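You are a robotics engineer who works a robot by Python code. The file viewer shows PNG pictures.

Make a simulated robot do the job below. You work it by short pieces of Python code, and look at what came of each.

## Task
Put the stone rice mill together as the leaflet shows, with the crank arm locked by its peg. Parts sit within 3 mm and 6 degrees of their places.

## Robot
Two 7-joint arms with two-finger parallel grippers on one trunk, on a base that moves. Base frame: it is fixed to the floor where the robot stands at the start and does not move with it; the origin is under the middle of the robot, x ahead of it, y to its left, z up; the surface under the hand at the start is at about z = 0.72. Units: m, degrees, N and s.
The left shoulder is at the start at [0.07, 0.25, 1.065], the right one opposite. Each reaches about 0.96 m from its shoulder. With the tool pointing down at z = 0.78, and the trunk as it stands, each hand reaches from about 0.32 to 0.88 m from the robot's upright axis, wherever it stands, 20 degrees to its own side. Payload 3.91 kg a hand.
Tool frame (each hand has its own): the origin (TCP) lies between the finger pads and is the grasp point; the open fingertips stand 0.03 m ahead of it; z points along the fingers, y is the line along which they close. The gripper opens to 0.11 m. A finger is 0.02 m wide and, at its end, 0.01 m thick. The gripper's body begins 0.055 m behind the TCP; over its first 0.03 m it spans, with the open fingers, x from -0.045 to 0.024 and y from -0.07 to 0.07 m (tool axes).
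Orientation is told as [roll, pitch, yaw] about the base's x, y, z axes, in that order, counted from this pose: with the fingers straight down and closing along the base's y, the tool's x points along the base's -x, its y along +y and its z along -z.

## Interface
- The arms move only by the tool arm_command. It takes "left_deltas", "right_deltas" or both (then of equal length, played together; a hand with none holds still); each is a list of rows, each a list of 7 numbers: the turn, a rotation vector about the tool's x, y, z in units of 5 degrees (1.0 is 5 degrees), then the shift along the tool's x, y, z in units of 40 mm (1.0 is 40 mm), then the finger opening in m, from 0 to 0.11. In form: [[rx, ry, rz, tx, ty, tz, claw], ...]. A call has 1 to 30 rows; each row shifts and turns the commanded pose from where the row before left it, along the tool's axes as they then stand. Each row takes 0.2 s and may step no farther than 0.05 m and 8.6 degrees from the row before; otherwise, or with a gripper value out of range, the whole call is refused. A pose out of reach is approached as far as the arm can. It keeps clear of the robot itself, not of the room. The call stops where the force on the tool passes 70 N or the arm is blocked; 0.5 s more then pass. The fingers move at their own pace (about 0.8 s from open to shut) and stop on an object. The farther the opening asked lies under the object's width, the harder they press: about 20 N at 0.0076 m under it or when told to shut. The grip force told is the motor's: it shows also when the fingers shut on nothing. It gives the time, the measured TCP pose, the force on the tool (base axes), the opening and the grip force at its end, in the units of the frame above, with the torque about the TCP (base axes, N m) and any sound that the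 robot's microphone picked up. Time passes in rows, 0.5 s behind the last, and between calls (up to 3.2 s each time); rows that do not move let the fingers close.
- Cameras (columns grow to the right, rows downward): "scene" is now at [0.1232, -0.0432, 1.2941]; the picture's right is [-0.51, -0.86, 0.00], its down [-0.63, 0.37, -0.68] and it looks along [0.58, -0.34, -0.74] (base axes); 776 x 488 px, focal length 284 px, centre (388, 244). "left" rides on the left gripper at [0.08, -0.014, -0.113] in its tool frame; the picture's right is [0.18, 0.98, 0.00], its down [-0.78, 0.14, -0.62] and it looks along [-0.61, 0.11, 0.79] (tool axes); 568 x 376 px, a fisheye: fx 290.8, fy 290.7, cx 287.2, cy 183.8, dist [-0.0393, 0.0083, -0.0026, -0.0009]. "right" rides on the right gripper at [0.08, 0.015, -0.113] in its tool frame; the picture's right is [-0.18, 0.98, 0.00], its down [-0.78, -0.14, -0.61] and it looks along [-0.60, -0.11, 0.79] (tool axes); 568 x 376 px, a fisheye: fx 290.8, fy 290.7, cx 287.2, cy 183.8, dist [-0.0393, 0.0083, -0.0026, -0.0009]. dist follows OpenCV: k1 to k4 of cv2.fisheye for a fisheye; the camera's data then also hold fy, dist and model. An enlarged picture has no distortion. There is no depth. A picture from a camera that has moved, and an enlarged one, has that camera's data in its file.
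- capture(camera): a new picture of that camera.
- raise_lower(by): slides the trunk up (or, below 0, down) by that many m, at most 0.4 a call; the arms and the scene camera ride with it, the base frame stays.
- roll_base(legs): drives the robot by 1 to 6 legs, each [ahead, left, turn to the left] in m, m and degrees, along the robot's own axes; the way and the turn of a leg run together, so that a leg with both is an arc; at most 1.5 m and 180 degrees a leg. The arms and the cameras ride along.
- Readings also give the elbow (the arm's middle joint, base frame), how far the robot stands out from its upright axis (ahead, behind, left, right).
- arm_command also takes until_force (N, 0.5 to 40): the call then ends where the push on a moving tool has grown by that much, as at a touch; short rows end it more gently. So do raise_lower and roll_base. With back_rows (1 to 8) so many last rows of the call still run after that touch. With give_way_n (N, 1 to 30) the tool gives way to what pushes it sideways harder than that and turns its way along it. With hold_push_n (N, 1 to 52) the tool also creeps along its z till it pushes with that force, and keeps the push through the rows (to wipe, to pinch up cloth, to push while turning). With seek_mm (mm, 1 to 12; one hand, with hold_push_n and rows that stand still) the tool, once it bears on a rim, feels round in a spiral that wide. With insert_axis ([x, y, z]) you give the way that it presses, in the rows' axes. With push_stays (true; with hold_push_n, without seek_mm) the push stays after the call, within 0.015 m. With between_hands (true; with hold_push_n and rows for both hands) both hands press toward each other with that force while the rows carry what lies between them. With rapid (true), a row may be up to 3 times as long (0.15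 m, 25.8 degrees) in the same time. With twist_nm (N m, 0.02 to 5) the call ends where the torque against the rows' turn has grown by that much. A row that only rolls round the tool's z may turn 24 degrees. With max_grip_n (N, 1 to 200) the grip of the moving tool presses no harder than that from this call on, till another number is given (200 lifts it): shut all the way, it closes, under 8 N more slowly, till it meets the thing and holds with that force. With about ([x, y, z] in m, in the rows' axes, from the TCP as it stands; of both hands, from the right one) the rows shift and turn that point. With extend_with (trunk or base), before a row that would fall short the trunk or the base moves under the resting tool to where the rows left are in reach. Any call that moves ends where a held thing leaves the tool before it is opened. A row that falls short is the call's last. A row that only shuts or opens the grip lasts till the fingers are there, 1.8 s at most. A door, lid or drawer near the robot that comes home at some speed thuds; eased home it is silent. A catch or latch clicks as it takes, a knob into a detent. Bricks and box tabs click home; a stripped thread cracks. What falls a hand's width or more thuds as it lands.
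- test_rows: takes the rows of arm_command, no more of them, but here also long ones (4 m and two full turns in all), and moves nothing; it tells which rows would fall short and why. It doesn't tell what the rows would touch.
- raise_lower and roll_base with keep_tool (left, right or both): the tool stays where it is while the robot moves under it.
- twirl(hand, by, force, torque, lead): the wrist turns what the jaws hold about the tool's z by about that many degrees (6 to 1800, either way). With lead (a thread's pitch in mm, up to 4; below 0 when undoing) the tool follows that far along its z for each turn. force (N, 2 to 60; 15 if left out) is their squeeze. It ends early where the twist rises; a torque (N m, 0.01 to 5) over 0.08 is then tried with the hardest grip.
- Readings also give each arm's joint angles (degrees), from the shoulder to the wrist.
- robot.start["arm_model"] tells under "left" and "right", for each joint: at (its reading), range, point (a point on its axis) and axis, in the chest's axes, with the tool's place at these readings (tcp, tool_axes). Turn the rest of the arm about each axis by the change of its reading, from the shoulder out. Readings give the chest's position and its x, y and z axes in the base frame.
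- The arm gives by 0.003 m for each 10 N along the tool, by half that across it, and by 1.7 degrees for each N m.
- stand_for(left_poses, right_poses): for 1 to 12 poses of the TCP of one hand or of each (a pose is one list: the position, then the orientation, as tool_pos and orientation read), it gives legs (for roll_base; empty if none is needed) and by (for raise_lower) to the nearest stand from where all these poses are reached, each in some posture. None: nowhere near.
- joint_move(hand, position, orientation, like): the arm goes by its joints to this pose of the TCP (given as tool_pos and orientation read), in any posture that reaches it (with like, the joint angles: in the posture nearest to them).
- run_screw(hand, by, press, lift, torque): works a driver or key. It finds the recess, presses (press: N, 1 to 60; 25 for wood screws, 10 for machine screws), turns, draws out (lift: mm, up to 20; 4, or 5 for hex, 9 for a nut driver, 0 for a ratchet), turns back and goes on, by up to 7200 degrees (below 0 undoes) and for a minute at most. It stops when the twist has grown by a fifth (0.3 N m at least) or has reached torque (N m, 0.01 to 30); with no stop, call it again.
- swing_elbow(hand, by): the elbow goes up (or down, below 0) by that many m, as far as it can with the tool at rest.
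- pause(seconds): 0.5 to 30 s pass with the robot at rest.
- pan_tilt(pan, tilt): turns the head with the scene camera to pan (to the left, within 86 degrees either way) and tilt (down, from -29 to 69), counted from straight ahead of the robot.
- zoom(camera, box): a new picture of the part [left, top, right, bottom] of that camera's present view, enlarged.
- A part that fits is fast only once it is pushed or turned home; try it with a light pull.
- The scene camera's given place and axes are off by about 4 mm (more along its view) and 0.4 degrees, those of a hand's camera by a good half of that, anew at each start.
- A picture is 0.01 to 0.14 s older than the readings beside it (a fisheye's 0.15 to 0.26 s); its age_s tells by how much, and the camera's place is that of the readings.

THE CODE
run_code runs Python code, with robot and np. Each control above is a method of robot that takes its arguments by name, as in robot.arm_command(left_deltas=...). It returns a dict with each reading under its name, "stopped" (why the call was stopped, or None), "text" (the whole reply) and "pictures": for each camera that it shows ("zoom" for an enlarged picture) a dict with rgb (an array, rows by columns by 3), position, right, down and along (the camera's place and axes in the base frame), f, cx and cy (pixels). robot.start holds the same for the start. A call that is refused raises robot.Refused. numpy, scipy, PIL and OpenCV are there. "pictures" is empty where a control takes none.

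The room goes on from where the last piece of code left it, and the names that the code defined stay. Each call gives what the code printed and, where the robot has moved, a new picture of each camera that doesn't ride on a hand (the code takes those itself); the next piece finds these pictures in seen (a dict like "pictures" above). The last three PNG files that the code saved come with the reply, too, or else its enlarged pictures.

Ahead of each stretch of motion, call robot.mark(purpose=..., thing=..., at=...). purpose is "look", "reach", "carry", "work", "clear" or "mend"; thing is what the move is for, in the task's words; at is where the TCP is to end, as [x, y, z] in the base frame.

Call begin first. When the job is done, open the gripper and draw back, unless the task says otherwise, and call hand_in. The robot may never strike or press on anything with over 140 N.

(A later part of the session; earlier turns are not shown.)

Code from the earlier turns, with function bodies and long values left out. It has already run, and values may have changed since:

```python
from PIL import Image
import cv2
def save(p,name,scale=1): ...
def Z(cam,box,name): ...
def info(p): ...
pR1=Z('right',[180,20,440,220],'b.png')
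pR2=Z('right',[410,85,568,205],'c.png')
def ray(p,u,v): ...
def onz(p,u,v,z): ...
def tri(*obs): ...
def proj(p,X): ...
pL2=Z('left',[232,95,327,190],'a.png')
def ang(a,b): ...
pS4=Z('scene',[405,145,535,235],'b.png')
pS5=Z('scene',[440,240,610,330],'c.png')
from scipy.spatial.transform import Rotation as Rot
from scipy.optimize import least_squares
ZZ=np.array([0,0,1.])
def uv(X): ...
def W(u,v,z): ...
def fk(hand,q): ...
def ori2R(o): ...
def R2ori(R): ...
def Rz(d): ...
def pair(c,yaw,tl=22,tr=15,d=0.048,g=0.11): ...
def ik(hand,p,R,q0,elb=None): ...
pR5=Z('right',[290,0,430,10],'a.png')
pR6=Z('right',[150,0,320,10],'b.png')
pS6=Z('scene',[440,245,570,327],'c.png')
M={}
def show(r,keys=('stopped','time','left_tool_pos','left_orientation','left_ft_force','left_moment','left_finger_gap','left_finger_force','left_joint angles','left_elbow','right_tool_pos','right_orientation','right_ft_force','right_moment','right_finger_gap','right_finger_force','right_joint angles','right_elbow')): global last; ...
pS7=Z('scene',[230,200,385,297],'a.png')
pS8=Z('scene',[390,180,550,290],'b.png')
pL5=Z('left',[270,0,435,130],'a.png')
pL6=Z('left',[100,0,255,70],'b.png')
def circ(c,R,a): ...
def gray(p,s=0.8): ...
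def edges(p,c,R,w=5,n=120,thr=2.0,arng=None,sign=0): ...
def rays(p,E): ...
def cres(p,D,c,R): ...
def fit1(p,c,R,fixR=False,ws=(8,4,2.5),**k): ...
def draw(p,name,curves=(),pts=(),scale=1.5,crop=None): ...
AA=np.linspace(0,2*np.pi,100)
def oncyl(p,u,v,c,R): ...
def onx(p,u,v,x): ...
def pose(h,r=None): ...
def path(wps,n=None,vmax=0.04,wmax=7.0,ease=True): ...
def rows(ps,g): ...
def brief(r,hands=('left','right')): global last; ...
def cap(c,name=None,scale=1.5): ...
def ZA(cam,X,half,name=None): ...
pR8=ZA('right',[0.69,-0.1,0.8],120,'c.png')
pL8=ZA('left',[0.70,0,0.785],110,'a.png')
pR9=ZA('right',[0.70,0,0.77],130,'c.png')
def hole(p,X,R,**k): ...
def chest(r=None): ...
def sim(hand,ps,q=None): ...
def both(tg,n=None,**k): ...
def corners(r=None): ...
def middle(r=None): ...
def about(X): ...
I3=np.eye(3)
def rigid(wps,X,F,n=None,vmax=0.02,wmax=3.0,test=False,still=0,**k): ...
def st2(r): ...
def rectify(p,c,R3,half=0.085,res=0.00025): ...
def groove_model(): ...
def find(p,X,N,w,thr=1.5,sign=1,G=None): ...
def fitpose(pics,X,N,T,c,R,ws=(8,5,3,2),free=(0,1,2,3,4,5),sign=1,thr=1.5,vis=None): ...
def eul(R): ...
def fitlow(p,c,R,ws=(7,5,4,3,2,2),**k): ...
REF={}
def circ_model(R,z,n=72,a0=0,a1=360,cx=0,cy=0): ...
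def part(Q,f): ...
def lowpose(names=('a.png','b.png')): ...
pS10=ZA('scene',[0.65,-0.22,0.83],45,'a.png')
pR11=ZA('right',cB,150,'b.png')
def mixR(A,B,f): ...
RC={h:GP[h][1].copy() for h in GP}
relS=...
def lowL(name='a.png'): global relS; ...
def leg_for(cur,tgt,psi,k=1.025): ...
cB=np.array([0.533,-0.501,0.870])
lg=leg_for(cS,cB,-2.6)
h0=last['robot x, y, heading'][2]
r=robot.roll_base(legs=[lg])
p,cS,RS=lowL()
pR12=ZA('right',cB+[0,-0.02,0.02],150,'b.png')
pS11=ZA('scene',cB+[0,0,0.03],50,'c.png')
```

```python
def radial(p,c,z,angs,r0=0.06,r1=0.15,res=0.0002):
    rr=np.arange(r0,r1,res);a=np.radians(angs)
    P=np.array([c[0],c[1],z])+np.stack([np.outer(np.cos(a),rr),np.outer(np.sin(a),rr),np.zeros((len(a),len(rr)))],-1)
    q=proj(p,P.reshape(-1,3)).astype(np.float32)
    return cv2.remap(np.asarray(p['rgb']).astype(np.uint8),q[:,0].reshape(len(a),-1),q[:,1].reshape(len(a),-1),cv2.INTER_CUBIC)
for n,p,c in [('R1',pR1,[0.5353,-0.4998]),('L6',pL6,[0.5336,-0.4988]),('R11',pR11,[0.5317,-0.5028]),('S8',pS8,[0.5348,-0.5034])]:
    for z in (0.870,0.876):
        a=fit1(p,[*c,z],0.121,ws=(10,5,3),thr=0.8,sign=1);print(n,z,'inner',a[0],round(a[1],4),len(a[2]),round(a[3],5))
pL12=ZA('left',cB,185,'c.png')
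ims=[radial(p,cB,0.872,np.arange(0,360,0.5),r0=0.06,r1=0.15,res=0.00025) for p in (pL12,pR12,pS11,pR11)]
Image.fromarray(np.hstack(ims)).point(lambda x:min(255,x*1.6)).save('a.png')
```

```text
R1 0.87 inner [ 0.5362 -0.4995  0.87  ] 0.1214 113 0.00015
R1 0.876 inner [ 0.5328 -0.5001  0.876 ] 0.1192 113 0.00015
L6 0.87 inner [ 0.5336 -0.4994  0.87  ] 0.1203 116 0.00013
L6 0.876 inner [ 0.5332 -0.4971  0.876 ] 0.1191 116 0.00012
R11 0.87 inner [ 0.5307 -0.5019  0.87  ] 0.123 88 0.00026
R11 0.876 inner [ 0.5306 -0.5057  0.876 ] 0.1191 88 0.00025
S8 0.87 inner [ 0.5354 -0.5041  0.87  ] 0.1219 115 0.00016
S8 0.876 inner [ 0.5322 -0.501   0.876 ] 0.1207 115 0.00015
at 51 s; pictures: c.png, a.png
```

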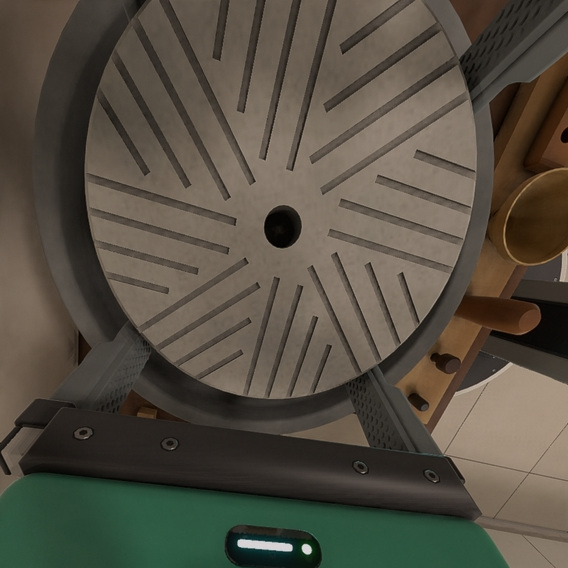

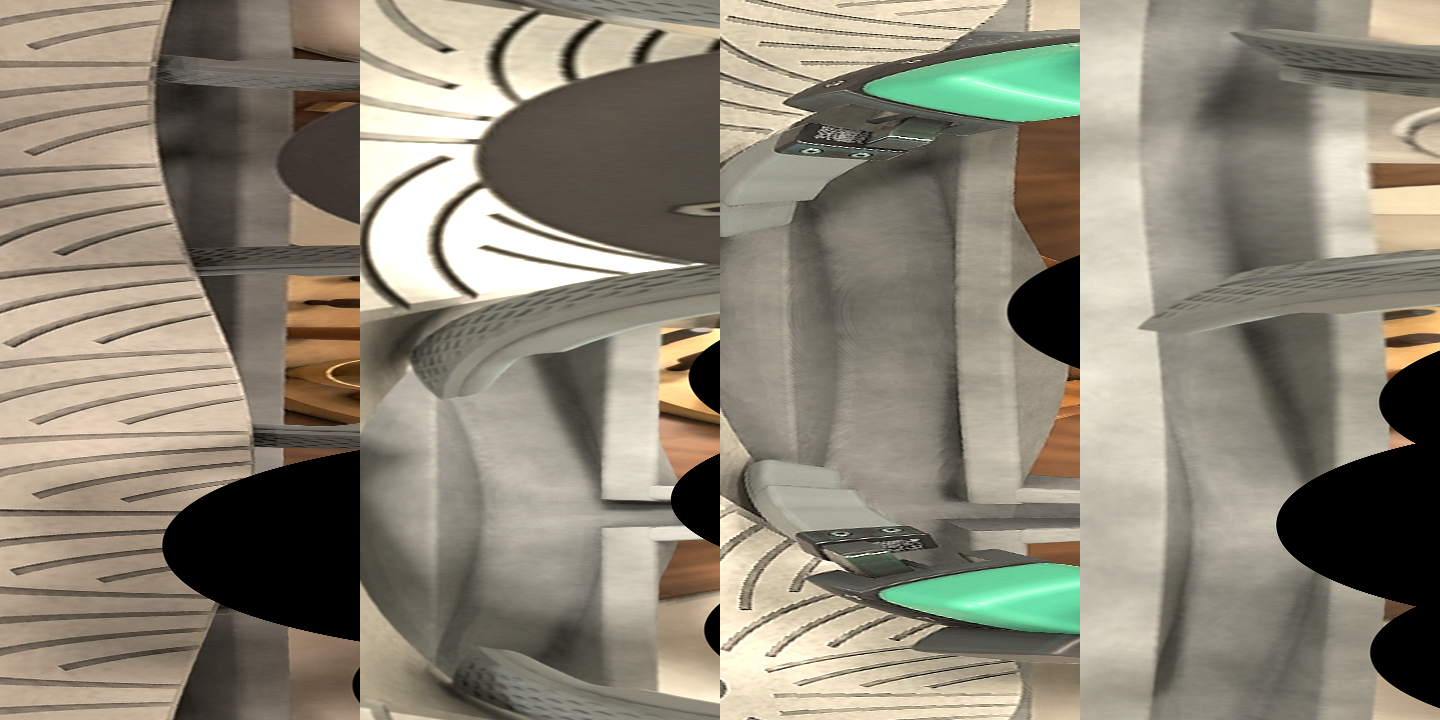

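```python
def notgrip(cam):
    def vis(p,Xw,E,i):
        # drop points hidden by the own gripper body: rays that pass the plane of its front bar
        ph,Rh=pose(cam);o=Rh.T@(np.array(p['position'])-ph);d=(Xw-ph)@Rh-o
        t=(0.026-o[0])/d[:,0];q=o+d*t[:,None]
        return ~((t>0)&(t<1)&(q[:,2]<-0.05))
    return vis
def millfit(pL,pR,pS):
    out={}
    if pL is not None:
        a=fit1(pL,[*cB[:2],0.871],0.1325,ws=(8,4,2.5),thr=1.5);print('L rim',a[0],round(a[1],4),len(a[2]),round(a[3],5));out['L']=a[0]
    for n,p,rg in (('R',pR,(195,330)),('S',pS,(120,225))):
        if p is None: continue
        m1=circ_model(0.079,0,40,*rg);m2=circ_model(0.121,0.001,60,rg[0]-15,rg[1]+15)
        Xm,Nm,Tm=[np.r_[a,b] for a,b in zip(m1,m2)];sg=np.r_[-np.ones(40),np.ones(60)]
        c,R,e=fitpose([p],Xm,Nm,Tm,cB,I3,ws=(10,6,4,3),free=(0,1,2),sign=sg,thr=0.5);print(n,'mill',c,e);out[n]=c
    return out
mm=millfit(pL12,pR12,pS11)
c,R,e=fitlow(pL12,cS,RS);print('L stone',c,eul(R),e,c-mm['L'])
c,R,e=fitlow(pR12,cS+[-0.001,-0.002,0],RS,ws=(12,10,8,6,4,3,2),vis=notgrip('right'));print('R stone',c,eul(R),e,c-mm['R'])
c0=onz(pS11,388.5,194,0.943);c,R,e=fitlow(pS11,c0,RS);print('S stone',c,eul(R),e,c-mm['S'])
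```

```text
L rim [ 0.5336 -0.5001  0.871 ] 0.1326 81 0.00016
R mill [ 0.5329 -0.5005  0.871 ] (93, 0.46)
S mill [ 0.5349 -0.5024  0.8706] (100, 0.23)
L stone [ 0.5333 -0.5054  0.9395] [ 0.05  0.24 31.85] (618, 0.24) [-0.0004 -0.0053  0.0685]
R stone [ 0.53   -0.519   0.9437] [ 0.12  0.42 31.43] (86, 0.2) [-0.0029 -0.0185  0.0727]
S stone [ 0.5327 -0.508   0.9453] [-0.37  0.27 31.61] (593, 0.24) [-0.0022 -0.0056  0.0747]
at 51 s; pictures: none, as the robot has not moved
```

```python
robot.mark(purpose='carry',thing='lower stone onto the square boss',at=(pose('right')[0]+[0,0.0055,-0.029]).tolist())
r=rigid([([0.0002,0.0055,-0.009],Rz(0.2)),([0.0002,0.0055,-0.022],Rz(0.2))],middle(),48,vmax=0.004,wmax=1.5,still=2);st2(r);print(r.get('left_mean force'),r.get('right_mean force'))
p,cS,RS=lowL();pR13=ZA('right',cB+[0,-0.03,0.02],130,'b.png')
```

```text
stopped: None t 52.8 {'left_mean force': [10.43, 48.29, 1.74], 'right_mean force': [-11.58, -48.22, 0.33], "left joints allow a turn about the tool's z of": [150.0, -230.0], "right joints allow a turn about the tool's z of": [230.0, -140.0]}
left uv [ 0.6257 -0.3025  0.9258] xyz [0.5431, -0.4336, 0.9258] ori [-0.2, 13.6, 81.5] F [10.2, 47.9, 2.5] M [1.27, -0.26, -0.02] gap 0.11 0.4 
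   q [69.1, 39.1, -96.1, 102.2, -107.1, 62.0, -16.8] elb [0.4786 0.0698 1.2132]
right uv [ 0.6334 -0.4343  0.9244] xyz [0.5215, -0.5638, 0.9244] ori [0.2, -11.0, 80.5] F [-11.5, -46.4, 0.0] M [-1.25, 0.32, 0.35] gap 0.1101 0.3 
   q [66.7, 21.8, -91.2, 90.2, 73.3, -70.7, -27.6] elb [ 0.4735 -0.8004  1.1836]
middle [ 0.5323 -0.4993  0.8979] [ 0.6297 -0.369   0.8979] sumF [-1.3  1.5  2.5] sep 0.09969278988000334
[10.43, 48.29, 1.74] [-11.58, -48.22, 0.33]
stone [ 0.5337 -0.4992  0.9223] [ 0.6311 -0.3685  0.9223] [ 0.19  0.03 31.91] (615, 0.24) contact below top: L 0.0234 R 0.0253
at 53 s; pictures: scene, a.png, b.png
```

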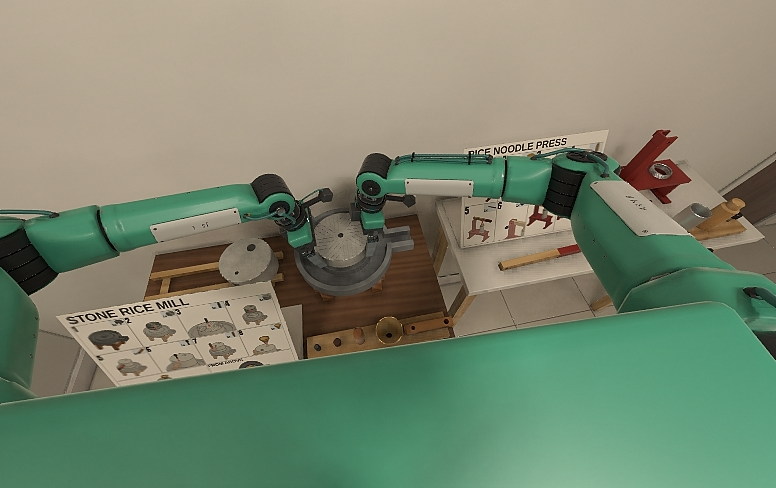

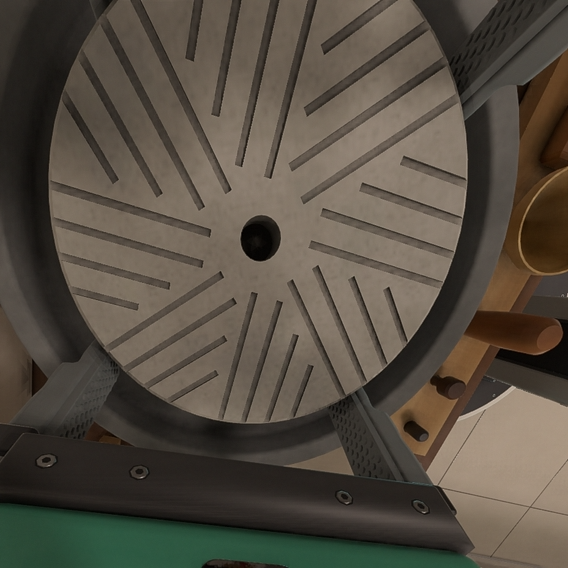

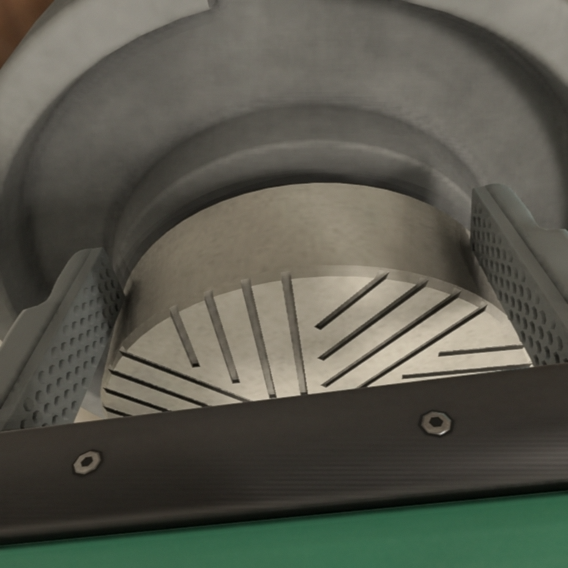

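```python
pL13=ZA('left',cB,185);mm=millfit(pL13,pR13,None);print(cS-mm['L'])
X=np.array([cS[0],cS[1],middle()[2]]);dd=np.array([mm['L'][0]-cS[0],mm['L'][1]-cS[1],0.003])
wps=[(dd,Rz(-3)),(dd,Rz(-44.9))]
rigid(wps,X,48,vmax=0.003,wmax=2.5,test=True)
```

```text
L rim [ 0.534  -0.4993  0.871 ] 0.1326 59 0.00014
R mill [ 0.5345 -0.4985  0.869 ] (65, 0.58)
[-0.0002  0.0001  0.0513]
left q [ 71.  30. -95.  83. -88.  70. -77.] elb [0.5111 0.0183 1.215 ] minclear 0.163
right q [ 60.  24. -88. 103.  53. -73.  29.] elb [ 0.4504 -0.808   1.1445] minclear 0.277
21 every row is in reach
at 53 s; pictures: scene, 140_zoom.png
```

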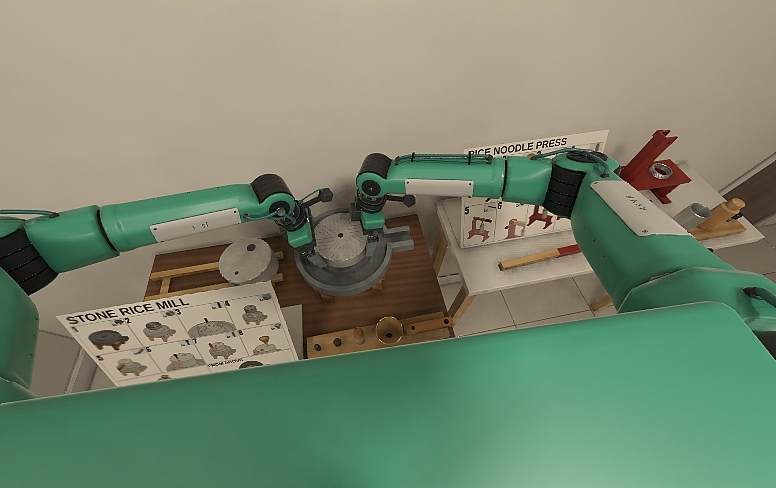

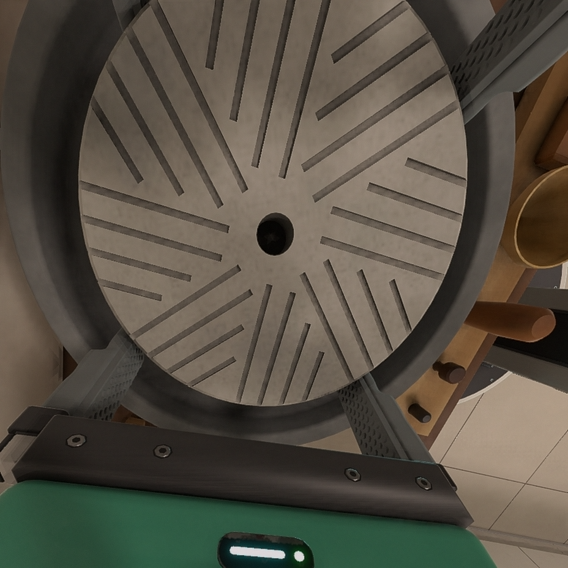

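```python
robot.mark(purpose='work',thing='lower stone: turn it till its socket takes the square boss',at=(X+Rz(-45)@(pose('right')[0]-X)).tolist())
r=rigid([(dd,Rz(-3)),(dd,Rz(-36))],X,48,vmax=0.003,wmax=2.2);st2(r)
p,cS,RS=lowL();pL13=ZA('left',cB,185,'b.png');mm=millfit(pL13,None,None);print(cS-mm['L'])
```

```text
stopped: None t 57.1 {"left joints allow a turn about the tool's z of": [100.0, -230.0], "right joints allow a turn about the tool's z of": [200.0, -220.0]}
left uv [ 0.6552 -0.3054  0.9301] xyz [0.5712, -0.443, 0.9301] ori [-0.7, 13.7, 45.7] F [35.9, 33.5, 0.1] M [0.86, -1.04, 0.12] gap 0.1103 0.6 
   q [71.2, 34.8, -95.6, 92.1, -94.6, 66.9, -61.6] elb [0.495  0.0453 1.2207]
right uv [ 0.586  -0.4191  0.9249] xyz [0.4786, -0.5385, 0.9249] ori [-0.1, -11.3, 45.0] F [-35.7, -35.2, -0.2] M [-1.02, 0.98, 0.08] gap 0.1101 0.2 
   q [61.1, 22.6, -88.8, 101.5, 57.7, -75.1, 19.3] elb [ 0.4575 -0.7999  1.1515]
middle [ 0.5247 -0.4914  0.9004] [ 0.6205 -0.3629  0.9004] sumF [ 0.2 -1.7 -0.1] sep 0.100691558859706
stone [ 0.5236 -0.4925  0.923 ] [ 0.6197 -0.3642  0.923 ] [ 2.24 -2.16 -3.85] (622, 0.24) contact below top: L 0.0224 R 0.0229
L rim [ 0.5334 -0.4992  0.871 ] 0.1326 67 8e-05
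[-0.0098  0.0067  0.052 ]
at 57 s; pictures: scene, a.png, b.png
```

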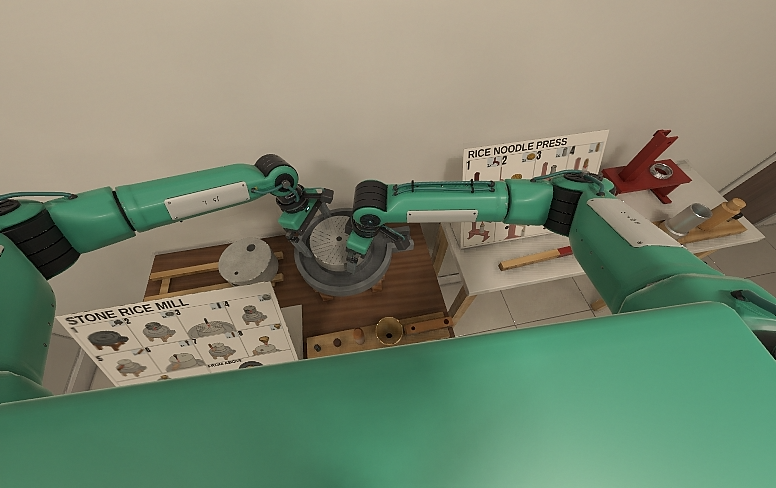

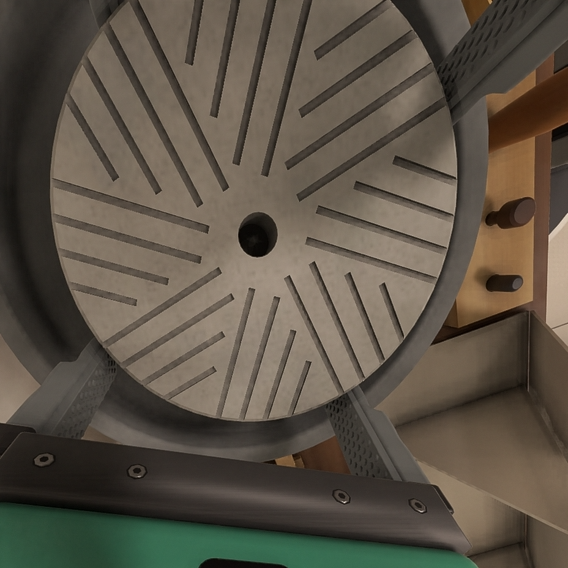

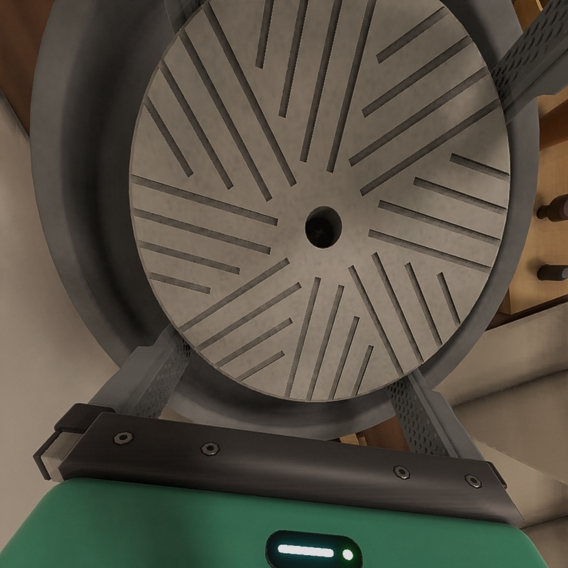

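```python
def rigid(wps,X,F,n=None,vmax=0.02,wmax=3.0,test=False,still=0,**k):
    ps=path([(X,np.eye(3))]+[(X+np.array(d),Q) for d,Q in wps],n=n,vmax=vmax,wmax=wmax)
    if test:
        d2={}
        for h in ('left','right'):
            p0,R=pose(h)[0],RC[h];pp=[(p+Q@(p0-X),Q@R) for p,Q in ps];d2[h+'_deltas']=rows(pp,0.11)
            o=sim(h,pp);print(h,'q',np.round(o[-1][0]),'elb',o[-1][1],'minclear',round(min(x[2] for x in o),3))
        print(len(ps)-1,robot.test_rows(**d2)['text']);return
    f=np.array(last['right_ft_force']);pc=pose('right')[0]-f*0.0004   # commanded TCP lies inside the squeeze
    d={h+'_deltas':rows([(p,Q@RC[h]) for p,Q in ps],0.11)+[[0,0,0,0,0,0,0.11]]*still for h in RC}
    r=robot.arm_command(**d,between_hands=True,hold_push_n=F,about=(RC['right'].T@(X-pc)).tolist(),**k)
    if r['stopped'] is None:
        for h in RC: RC[h]=ps[-1][1]@RC[h]
    return r
X=cS-0.023*RS[:,2];Qt=Rz(-13)@RS.T;dd=np.array([mm['L'][0]-X[0],mm['L'][1]-X[1],0.006])
robot.mark(purpose='carry',thing='lower stone onto the square boss',at=(X+dd+Qt@(pose('right')[0]-X)-[0,0,0.018]).tolist())
r=rigid([(dd*[0.1,0.1,0.8],part(Qt,0.2)),(dd,Qt)],X,48,vmax=0.003,wmax=1.8);st2(r)
p,cS,RS=lowL();pL13=ZA('left',cB,185,'b.png');mm=millfit(pL13,None,None);print(cS-mm['L'])
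```

```text
stopped: None t 59.3 {"left joints allow a turn about the tool's z of": [90.0, -250.0], "right joints allow a turn about the tool's z of": [190.0, -220.0]}
left uv [ 0.6756 -0.3145  0.9323] xyz [0.5891, -0.4564, 0.9323] ori [-0.4, 16.6, 36.5] F [41.3, 28.3, -6.6] M [0.69, -1.24, 0.03] gap 0.1103 0.0 
   q [71.2, 31.7, -93.9, 85.6, -89.0, 69.9, -75.8] elb [0.5046 0.0237 1.2148]
right uv [ 0.5876 -0.415   0.9295] xyz [0.481, -0.5349, 0.9295] ori [0.1, -8.1, 35.5] F [-39.9, -28.5, -10.9] M [-0.78, 1.33, 0.14] gap 0.1101 0.0 
   q [60.9, 20.7, -87.5, 100.5, 57.7, -79.9, 28.5] elb [ 0.4596 -0.7908  1.1465]
middle [ 0.5336 -0.497   0.9038] [ 0.6304 -0.3665  0.9038] sumF [  1.4  -0.2 -17.5] sep 0.10145140820515301
stone [ 0.5324 -0.498   0.9274] [ 0.6295 -0.3677  0.9274] [  2.18  -1.79 -13.13] (627, 0.21) contact below top: L 0.0236 R 0.0238
L rim [ 0.5345 -0.4995  0.871 ] 0.1328 72 9e-05
[-0.0021  0.0015  0.0564]
at 59 s; pictures: scene, a.png, b.png
```

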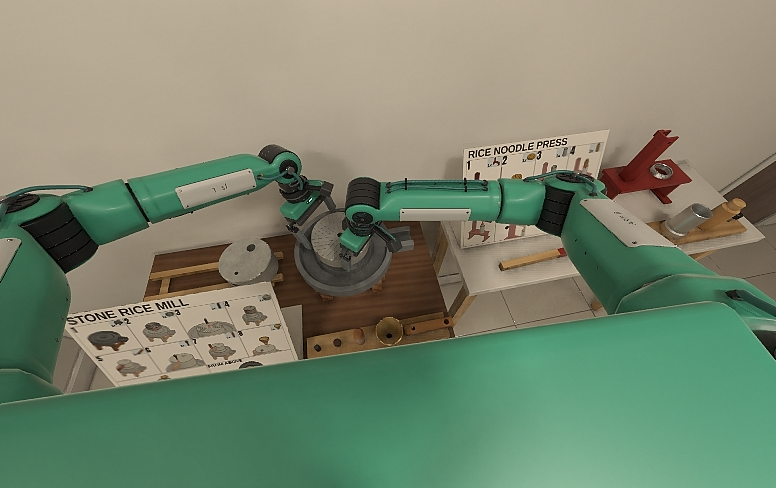

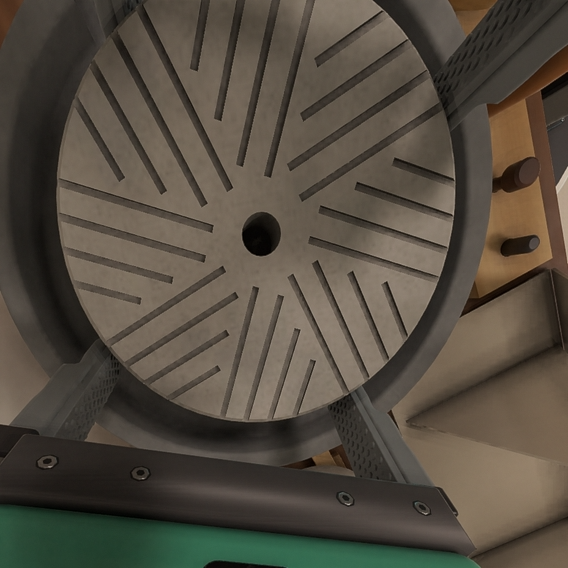

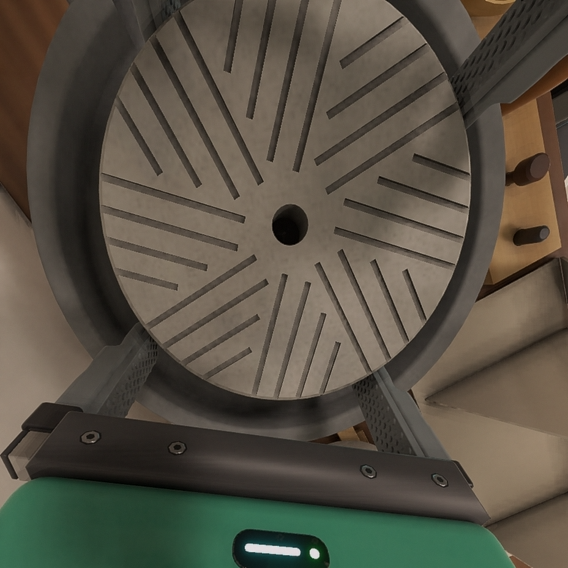

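```python
def rigid(wps,X,F,n=None,vmax=0.02,wmax=3.0,still=0,dz=0.0,**k):
    ps=path([(X,np.eye(3))]+[(X+np.array(d),Q) for d,Q in wps],n=n,vmax=vmax,wmax=wmax)
    f=np.array(last['right_ft_force']);pc=pose('right')[0]-f*0.0004
    fr=np.minimum(1,np.arange(len(ps))/min(3,len(ps)-1))
    d={h+'_deltas':rows([(p+ZZ*sg*dz*a,Q@RC[h]) for (p,Q),a in zip(ps,fr)],0.11)+[[0,0,0,0,0,0,0.11]]*still for h,sg in (('left',1),('right',-1))}
    r=robot.arm_command(**d,between_hands=True,hold_push_n=F,about=(RC['right'].T@(X-pc)).tolist(),**k)
    if r['stopped'] is None:
        for h in RC: RC[h]=ps[-1][1]@RC[h]
    return r
X=cS-0.0236*RS[:,2];dd=np.array([mm['L'][0]-X[0],mm['L'][1]-X[1],0]);print(dd)
r=rigid([(dd+[0,0,-0.002],I3),(dd+[0,0,-0.011],I3)],X,48,vmax=0.002,dz=-0.0014,still=1);st2(r)
p,cS,RS=lowL();pL13=ZA('left',cB,185);mm=millfit(pL13,None,None);print(cS-mm['L']);ZA('right',cB+[-0.02,-0.02,0.02],130,'b.png')
```

```text
[ 0.0012 -0.0022  0.    ]
stopped: None t 61.8 {"left joints allow a turn about the tool's z of": [90.0, -250.0], "right joints allow a turn about the tool's z of": [190.0, -220.0]}
left uv [ 0.6753 -0.3173  0.9196] xyz [0.5882, -0.459, 0.9196] ori [-0.3, 16.6, 36.7] F [40.1, 27.8, -8.5] M [0.7, -1.18, 0.03] gap 0.1103 0.5 
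   q [70.2, 31.0, -94.2, 84.1, -89.5, 69.1, -76.4] elb [0.5073 0.021  1.2104]
right uv [ 0.5877 -0.4172  0.9191] xyz [0.4807, -0.537, 0.9191] ori [0.2, -8.1, 35.5] F [-40.1, -26.8, -9.8] M [-0.74, 1.32, 0.2] gap 0.1101 0.4 
   q [60.2, 20.8, -87.7, 99.6, 57.2, -79.1, 27.8] elb [ 0.4592 -0.7885  1.1437]
middle [ 0.5329 -0.4993  0.8923] [ 0.6303 -0.3689  0.8923] sumF [  0.    1.  -18.3] sep 0.10058123751675176
stone [ 0.5343 -0.5     0.9164] [ 0.6318 -0.3692  0.9164] [  0.56  -0.45 -13.02] (626, 0.24) contact below top: L 0.0233 R 0.0249
L rim [ 0.5341 -0.4999  0.871 ] 0.1328 62 5e-05
[ 0.0002 -0.0001  0.0454]
at 62 s; pictures: scene, a.png, b.png
```

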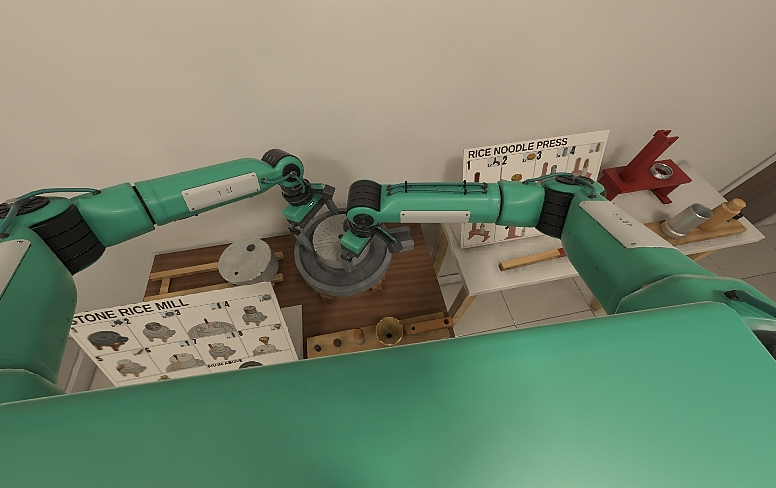

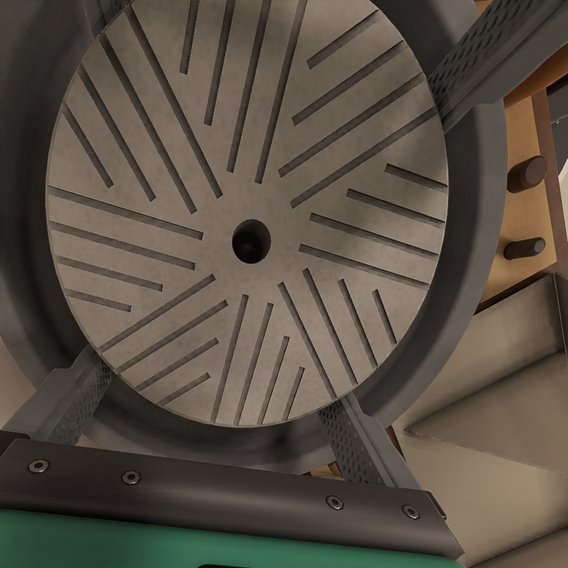

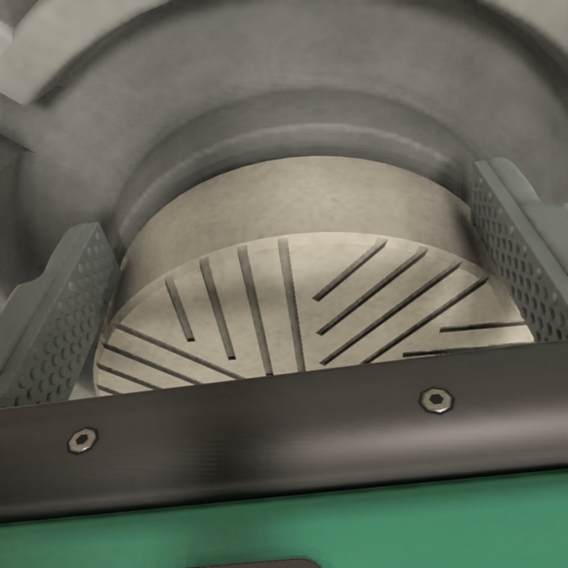

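```python
r=rigid([([0,0,-0.013],I3)],middle(),48,vmax=0.003,still=1);st2(r)
p,cS,RS=lowL();ZA('right',cB+[-0.02,-0.02,0.02],130,'b.png')
```

```text
stopped: None t 63.5 {"left joints allow a turn about the tool's z of": [90.0, -250.0], "right joints allow a turn about the tool's z of": [190.0, -220.0]}
left uv [ 0.6752 -0.3182  0.911 ] xyz [0.5879, -0.4599, 0.911] ori [-0.3, 16.7, 36.6] F [40.4, 28.8, 1.2] M [0.7, -1.09, 0.09] gap 0.1103 0.3 
   q [69.4, 30.4, -94.3, 82.7, -89.6, 68.6, -77.3] elb [0.5077 0.0176 1.2041]
right uv [ 0.5887 -0.4178  0.9108] xyz [0.4815, -0.5378, 0.9108] ori [0.2, -8.5, 35.7] F [-38.2, -28.5, -0.9] M [-0.63, 1.29, 0.2] gap 0.1101 0.2 
   q [59.5, 20.8, -87.9, 98.8, 56.5, -78.0, 27.2] elb [ 0.4549 -0.789   1.1398]
middle [ 0.5332 -0.5001  0.8839] [ 0.6308 -0.3696  0.8839] sumF [2.2 0.3 0.3] sep 0.09937913753617816
stone [ 0.5337 -0.5008  0.9074] [ 0.6314 -0.3701  0.9074] [  0.08   0.04 -12.84] (622, 0.24) contact below top: L 0.0222 R 0.0247
at 64 s; pictures: scene, a.png, b.png
```

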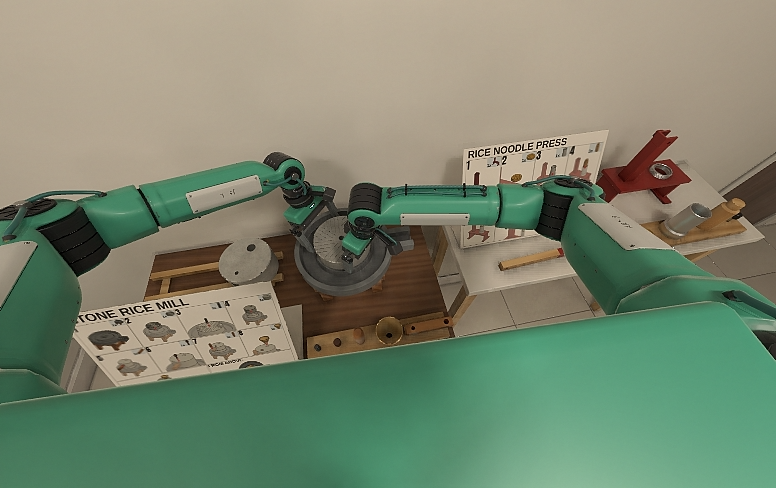

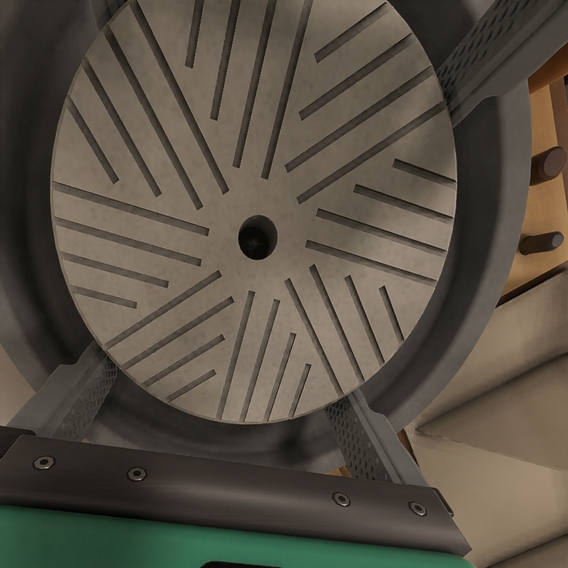

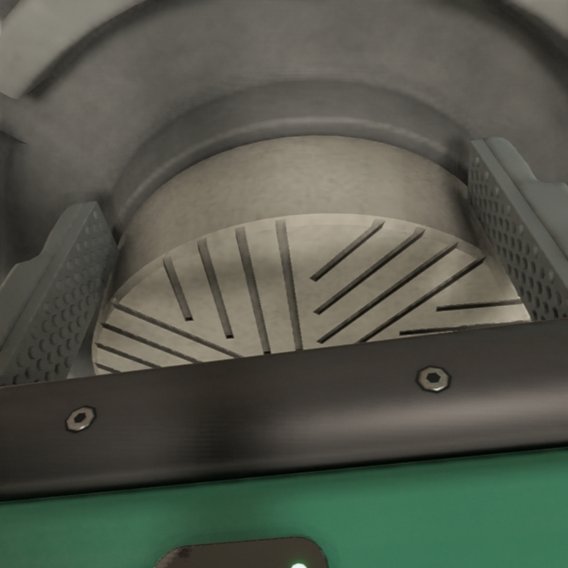

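```python
cLs=cS.copy()
def release(up=0.06,out=0.028,n=9):
    s=pose('left')[0]-pose('right')[0];s[2]=0;s/=np.linalg.norm(s);d={}
    for h,sg in (('left',1),('right',-1)):
        o=sg*s;z3=np.zeros(3)
        offs=[z3,o*0.005,o*0.012,o*0.02,o*(out-0.001),o*(out+0.002)+ZZ*0.004,o*(out+0.004)+ZZ*up*0.3,o*(out+0.005)+ZZ*up*0.68,o*(out+0.006)+ZZ*up]
        d[h+'_deltas']=rows([(x,RC[h]) for x in offs],0.11)
    return robot.arm_command(**d)
robot.mark(purpose='clear',thing='lower stone',at=(pose('right')[0]+[-0.012,-0.009,0.06]).tolist())
r=release();st2(r)
pl,Rl=pose('left');relS=(Rl.T@(cLs-pl),Rl.T@RS);p,cS,RS=lowL()
pR14=ZA('right',cLs,140,'b.png');c,R,e=fitlow(pR14,cLs,RS,vis=notgrip('right'));print('R',c,eul(R),e)
pS12=ZA('scene',W(0.40,-0.30,0.76),32,'c.png')
```

```text
stopped: None t 66.3 {"left joints allow a turn about the tool's z of": [90.0, -250.0], "right joints allow a turn about the tool's z of": [190.0, -220.0]}
left uv [ 0.6844 -0.3074  0.9657] xyz [0.5993, -0.4514, 0.9657] ori [-0.2, 20.0, 35.7] F [-0.3, -0.1, 0.1] M [-0.01, -0.03, 0.02] gap 0.11 0.0 
   q [72.5, 32.8, -91.0, 84.3, -83.8, 73.6, -80.0] elb [0.5052 0.0318 1.2295]
right uv [ 0.576  -0.431   0.9734] xyz [0.4662, -0.5479, 0.9734] ori [-0.1, -12.0, 35.8] F [0.6, -0.1, -0.2] M [0.03, -0.01, -0.01] gap 0.1101 0.1 
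   q [62.0, 25.2, -84.4, 108.4, 57.7, -81.2, 30.1] elb [ 0.4514 -0.8188  1.1604]
middle [ 0.5313 -0.5008  0.9435] [ 0.6291 -0.3706  0.9435] sumF [ 0.3 -0.2 -0.1] sep 0.12883036264986825
stone [ 0.5325 -0.5004  0.9069] [ 0.6301 -0.3699  0.9069] [  0.13  -0.01 -13.38] (639, 0.01) contact below top: L -0.0339 R -0.0394
R [ 0.5353 -0.501   0.9109] [  0.26  -0.01 -13.52] (424, 0.23)
at 66 s; pictures: scene, a.png, b.png, c.png
```

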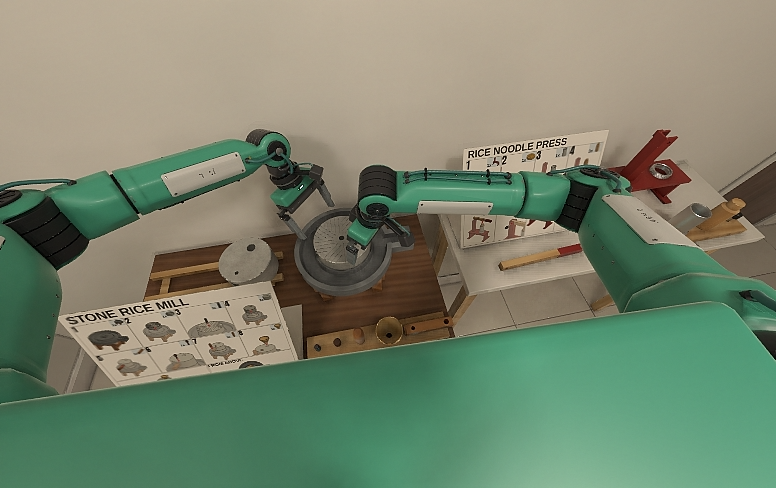

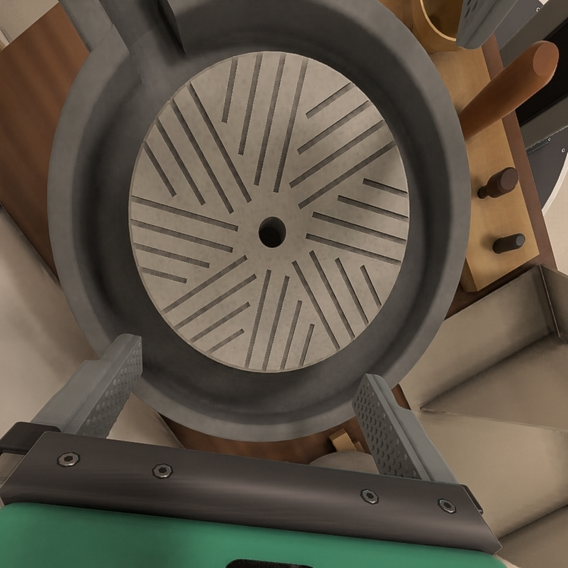

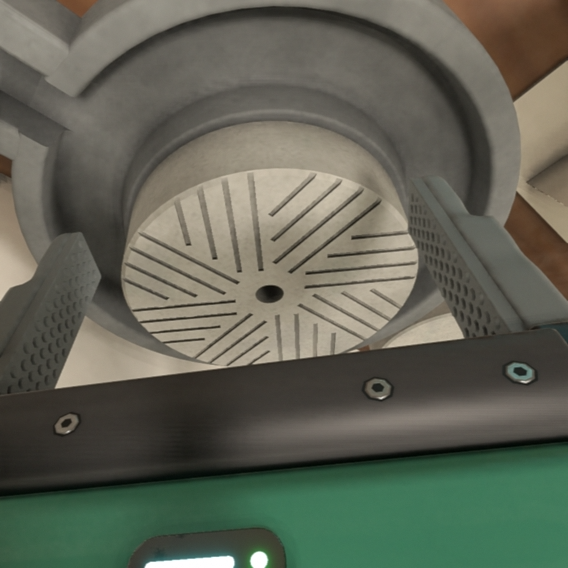

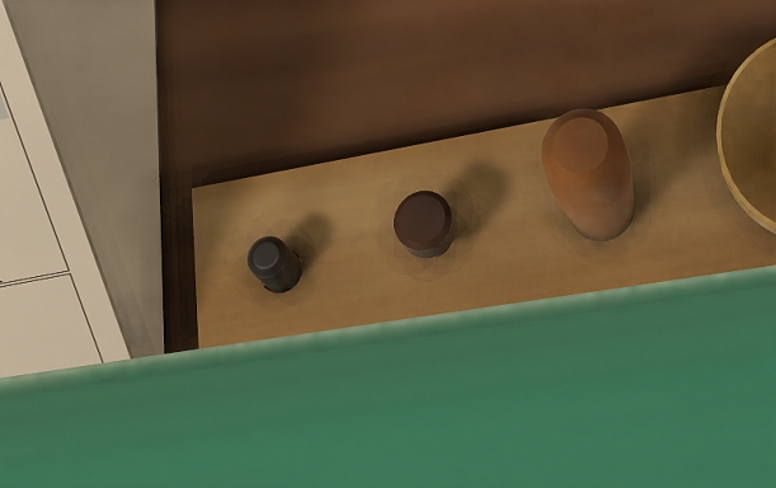

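```python
pL14=p;pS13=ZA('scene',cLs,45)
def camR(p): return np.stack([p['right'],p['down'],p['along']],1)
OBS=[]
for cam,pp,sc,c0,y0 in [('left',pL2,0,REF['L2'][0],6.4),('left',pL5,0,REF['L5'][0],6.4),('left',pL8,0,REF['L8'][0],6.4),('right',pR8,0,REF['R8'][0],6.4),('right',pR9,0,REF['R9'][0],6.4),('right',pR2,0,[0.7035,-0.001,0.785],6.4),('scene',pS7,0,REF['S7'][0],6.4),('scene',pS10,1,[0.632,-0.2218,0.8576],20.8),('left',pL14,2,cS,-13.4),('right',pR14,2,[0.5353,-0.501,0.9109],-13.5)]:
    c,R,e=fitlow(pp,c0,Rz(y0));OBS.append((cam,pp,sc,c,R));print(cam,sc,c,eul(R),e)
# the two hover views of the stone on the upper stone (camera places from the readings)
def fakecam(h,p,o):
    ref={'left':pL14,'right':pR14}[h];ph,Rh=pose(h);R2=ori2R(o)@Rh.T
    return dict(position=np.array(p)+R2@(np.array(ref['position'])-ph),right=R2@ref['right'],down=R2@ref['down'],along=R2@ref['along'])
E3=lambda e:Rot.from_euler('xyz',e,degrees=True).as_matrix()
OBS+=[('left',fakecam('left',[0.6577,-0.1457,0.9164],[0.1,16.7,68.8]),1,np.array([0.6313,-0.216,0.8501]),E3([0.35,-0.37,20.43])),('right',fakecam('right',[0.6051,-0.2901,0.9132],[0.1,-15.1,68.9]),1,np.array([0.6325,-0.2161,0.8545]),E3([0.28,0.02,20.91]))]
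cams=['left','right','scene']
def res(x):
    out=[]
    for cam,pp,sc,c,R in OBS:
        i=cams.index(cam);t,w=x[6*i:6*i+3]*1e-3,np.radians(x[6*i+3:6*i+6]);C=camR(pp);o=np.array(pp['position'])
        Q=Rot.from_rotvec(C@w).as_matrix();c2=o+C@t+Q@(c-o);s=x[18+4*sc:22+4*sc]
        z=[x[20],x[20]+0.07,s[2]][sc];sg=0.0008+0.002*np.linalg.norm(c-o)
        out+=list((c2-[s[0],s[1],z])/sg)+list(np.degrees(Rot.from_matrix(Q@R@Rz(s[3]).T).as_rotvec())/0.15)
    return np.r_[out,x[:18]/np.array([1.5]*3+[0.15]*3+[1.5]*3+[0.15]*3+[2.5,2.5,4]+[0.25]*3),x[24]*1e-3]
x0=np.r_[np.zeros(18),0.701,0,0.782,6.4,0.632,-0.217,0.852,20.7,0.533,-0.5,0.908,-13.4]
s=least_squares(res,x0,loss='soft_l1');print(s.x[:18].reshape(3,6),s.x[18:].reshape(3,4));print(np.round(s.fun[:6*len(OBS)].reshape(-1,6),1))
CAL={c:s.x[6*i:6*i+6] for i,c in enumerate(cams)}
```

```text
left 0 [ 0.7015 -0.0005  0.7829] [ 0.05 -0.17  6.51] (640, 0.25)
left 0 [ 0.6997 -0.0009  0.7812] [ 0.04 -0.09  6.53] (640, 0.01)
left 0 [ 0.7008 -0.0006  0.7813] [ 0.13 -0.02  6.49] (640, 0.25)
right 0 [0.7011 0.0011 0.7865] [0.16 0.13 6.3 ] (640, 0.0)
right 0 [0.7011 0.0006 0.7812] [ 0.15 -0.12  6.3 ] (630, 0.23)
right 0 [ 0.7034 -0.0018  0.7872] [ 0.18 -0.11  6.25] (640, 0.25)
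scene 0 [ 0.7008 -0.0033  0.7877] [-0.12 -0.14  6.33] (602, 0.02)
scene 1 [ 0.632  -0.2218  0.8575] [-0.18 -0.14 20.81] (635, 0.24)
left 2 [ 0.5325 -0.5004  0.9069] [  0.15   0.   -13.38] (639, 0.01)
right 2 [ 0.5354 -0.501   0.9108] [  0.28  -0.01 -13.5 ] (632, 0.24)
[[ 0.076   0.6243 -1.2889  0.1334 -0.0347  0.0296]
 [ 0.6752 -1.64   -0.0978  0.1199 -0.0522 -0.1749]
 [-1.4837  1.0787  3.0132 -0.1968 -0.0717 -0.0243]] [[  0.7001  -0.0007   0.7826   6.4136]
 [  0.6313  -0.2169   0.      20.8281]
 [  0.533   -0.5009   0.9088 -13.4188]]
[[ 0.  -0.1  0.5  0.3 -0.2  0.4]
 [-0.9 -0.1 -0.2  0.3  0.3  0.5]
 [ 0.6 -0.2  0.1 -0.   0.   0.3]
 [-0.   0.1  1.1 -0.3  0.5 -0.3]
 [-0.1  0.2 -2.3 -0.2 -1.2 -0.3]
 [ 0.  -0.2  0.7  0.5  0.3 -0.4]
 [-0.1  0.2  0.3  0.1  0.1 -0.2]
 [ 0.  -0.9  0.2 -0.  -0.2  0.2]
 [-0.6  0.2 -0.3  0.2  0.3  0. ]
 [ 0.6 -0.2  0.4  0.5 -0.3 -0. ]
 [-0.   0.5 -0.9  2.1 -1.5 -2.9]
 [ 0.  -0.1  0.2  0.4  0.2  1. ]]
at 66 s; pictures: 178_zoom.png
```

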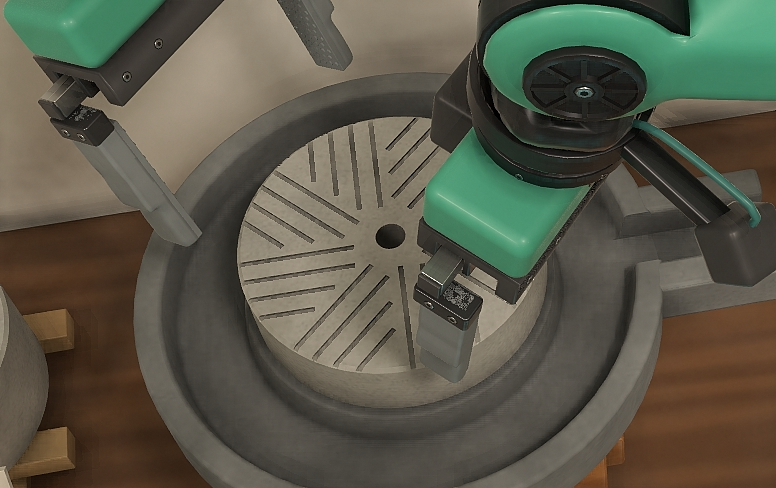

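```python
def fix(p,cam):
    if p.get('fixed'): return p
    q=dict(p);C=camR(p);x=CAL[cam];Q=Rot.from_rotvec(C@np.radians(x[3:])).as_matrix()
    q['position']=np.array(p['position'])+C@x[:3]*1e-3
    for k in ('right','down','along'): q[k]=Q@np.array(p[k])
    q['fixed']=True;return q
_ZA=ZA
def ZC(cam,X,half,name=None): return fix(_ZA(cam,X,half,name),cam)
fR5,fS6,fS12,fL14,fR6,fS5=fix(pR5,'right'),fix(pS6,'scene'),fix(pS12,'scene'),fix(pL14,'left'),fix(pR6,'right'),fix(pS5,'scene')
for n,ob in [('pin',[(fR5,505,125),(fS6,107,296),(fS12,266,254),(fL14,520,240)]),('peg',[(fR5,365,113),(fS6,247,249),(fS12,422,219),(fL14,509,178)]),('handle',[(fR5,230,73),(fS6,438,118),(fS12,580,145),(fL14,545,60)]),('rack corner',[(fR5,514,257),(fS12,192,188)])]:
    X,e=tri(*ob);M[n]=X;print(n,X,uv(X),e)
print('leaflet edge',[uv(onz(fS12,*px,0.721)) for px in [(157,20),(163,340)]])
def toolR(yaw_rel,lean):
    """yaw relative to the table; lean: top of the tool toward the camera side"""
    return ori2R([0,-lean,yaw_rel-12.8])
Rp=toolR(50,15);print(Rp[:,2],Rp[:,0])
def tcp_for_tip(tip,R): return np.array(tip)-0.03*R[:,2]
tipPin=M['pin']-[0,0,0.015];Ppin=tcp_for_tip(tipPin,Rp);hov=Ppin+[0,0,0.055]
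wr=[pose('right'),(W(0.48,-0.37,0.975),Rp),(hov+W(0,-0.012,0.07),Rp),(hov,Rp)]
b=path(wr);print(np.array([uv(x[0]) for x in b]))
PL=pair(W(0.665,-0.25,0.97),-26,tl=17,tr=15,d=0.062)['left']
a=path([pose('left'),PL],n=len(b)-1)
g=np.interp(np.arange(len(b)-1),[0,1,7],[0.11,0.11,0.036])
d=dict(left_deltas=rows(a,0.11),right_deltas=rows(b,g));print(robot.test_rows(**d)['text'])
o=sim('right',b+[(Ppin,Rp)]);print(o[-1])
```

```text
pin [ 0.3333 -0.3396  0.7669] [ 0.4003 -0.2573  0.7669] [0.0003, 0.0008, 0.0004, 0.0011]
peg [ 0.3207 -0.3929  0.7736] [ 0.3998 -0.3121  0.7736] [0.001, 0.001, 0.0003, 0.0018]
handle [ 0.3074 -0.4513  0.8268] [ 0.3997 -0.372   0.8268] [0.0003, 0.0003, 0.0002, 0.0007]
rack corner [ 0.3748 -0.3179  0.7415] [ 0.4359 -0.227   0.7415] [0.0007, 0.0007]
leaflet edge [array([ 0.5079, -0.2129,  0.721 ]), array([ 0.3898, -0.2101,  0.721 ])]
[ 0.2062  0.1565 -0.9659] [-0.7694 -0.584  -0.2588]
[[ 0.576  -0.431   0.9734]
 [ 0.5649 -0.4253  0.9738]
 [ 0.5431 -0.4134  0.9745]
 [ 0.5113 -0.3938  0.9749]
 [ 0.4815 -0.3713  0.975 ]
 [ 0.4546 -0.3461  0.9694]
 [ 0.4306 -0.321   0.9558]
 [ 0.4097 -0.2969  0.9365]
 [ 0.3957 -0.2765  0.909 ]
 [ 0.3938 -0.2669  0.873 ]
 [ 0.3944 -0.2638  0.8483]
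 [ 0.3953 -0.2632  0.8359]]
every row is in reach
(array([  42.2352,    2.8931, -103.9765,   94.2869,   28.7624,  -71.8776,
         50.7238]), array([ 0.4018, -0.663 ,  1.033 ]), np.float64(0.16996472830816242))
at 66 s; pictures: scene
```

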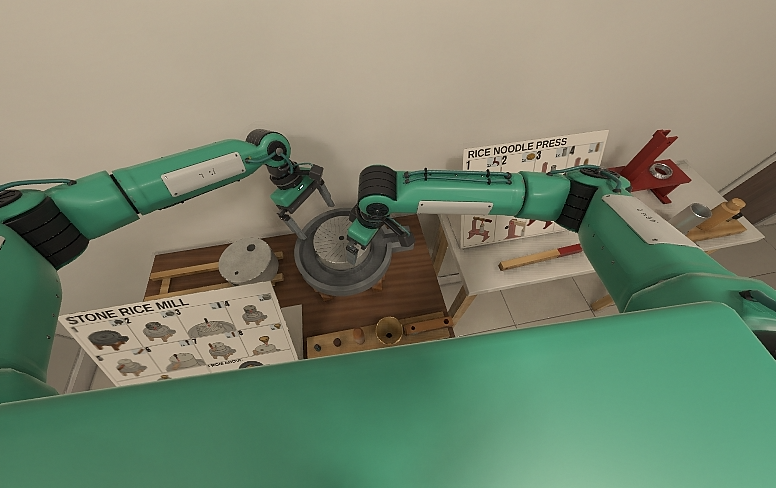

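```python
robot.mark(purpose='reach',thing='pivot pin',at=Ppin.tolist())
r=robot.arm_command(**d);brief(r);print(pose('right')[0]-hov)
pR15=ZC('right',M['pin'],70,'a.png');cap('right','b.png')
draw(pR15,'a.png',[circ(M['pin'],0.006,AA),circ(M['pin']-[0,0,0.025],0.006,AA)])
```

```text
stopped: None t 69.1 {"left joints allow a turn about the tool's z of": [110.0, -230.0], "right joints allow a turn about the tool's z of": [170.0, -270.0]}
left uv [ 0.6818 -0.1722  0.9974] xyz [0.6267, -0.319, 0.9974] ori [0.3, 17.2, 63.9] F [0.0, 0.5, 0.5] M [0.03, 0.0, 0.0] gap 0.11 0.2 
   q [73.7, 51.5, -89.8, 94.8, -86.3, 69.3, -59.7] elb [0.4339 0.136  1.2603]
right uv [ 0.3952 -0.262   0.8385] xyz [0.3273, -0.343, 0.8385] ori [-0.3, -15.0, 36.9] F [-0.1, 0.5, 0.4] M [0.03, -0.01, 0.01] gap 0.0366 0.0 
   q [45.6, 2.9, -101.9, 101.8, 31.6, -78.8, 52.9] elb [ 0.416  -0.662   1.0488]
[0.0001 0.0013 0.0026]
at 69 s; pictures: scene, b.png, a.png
```

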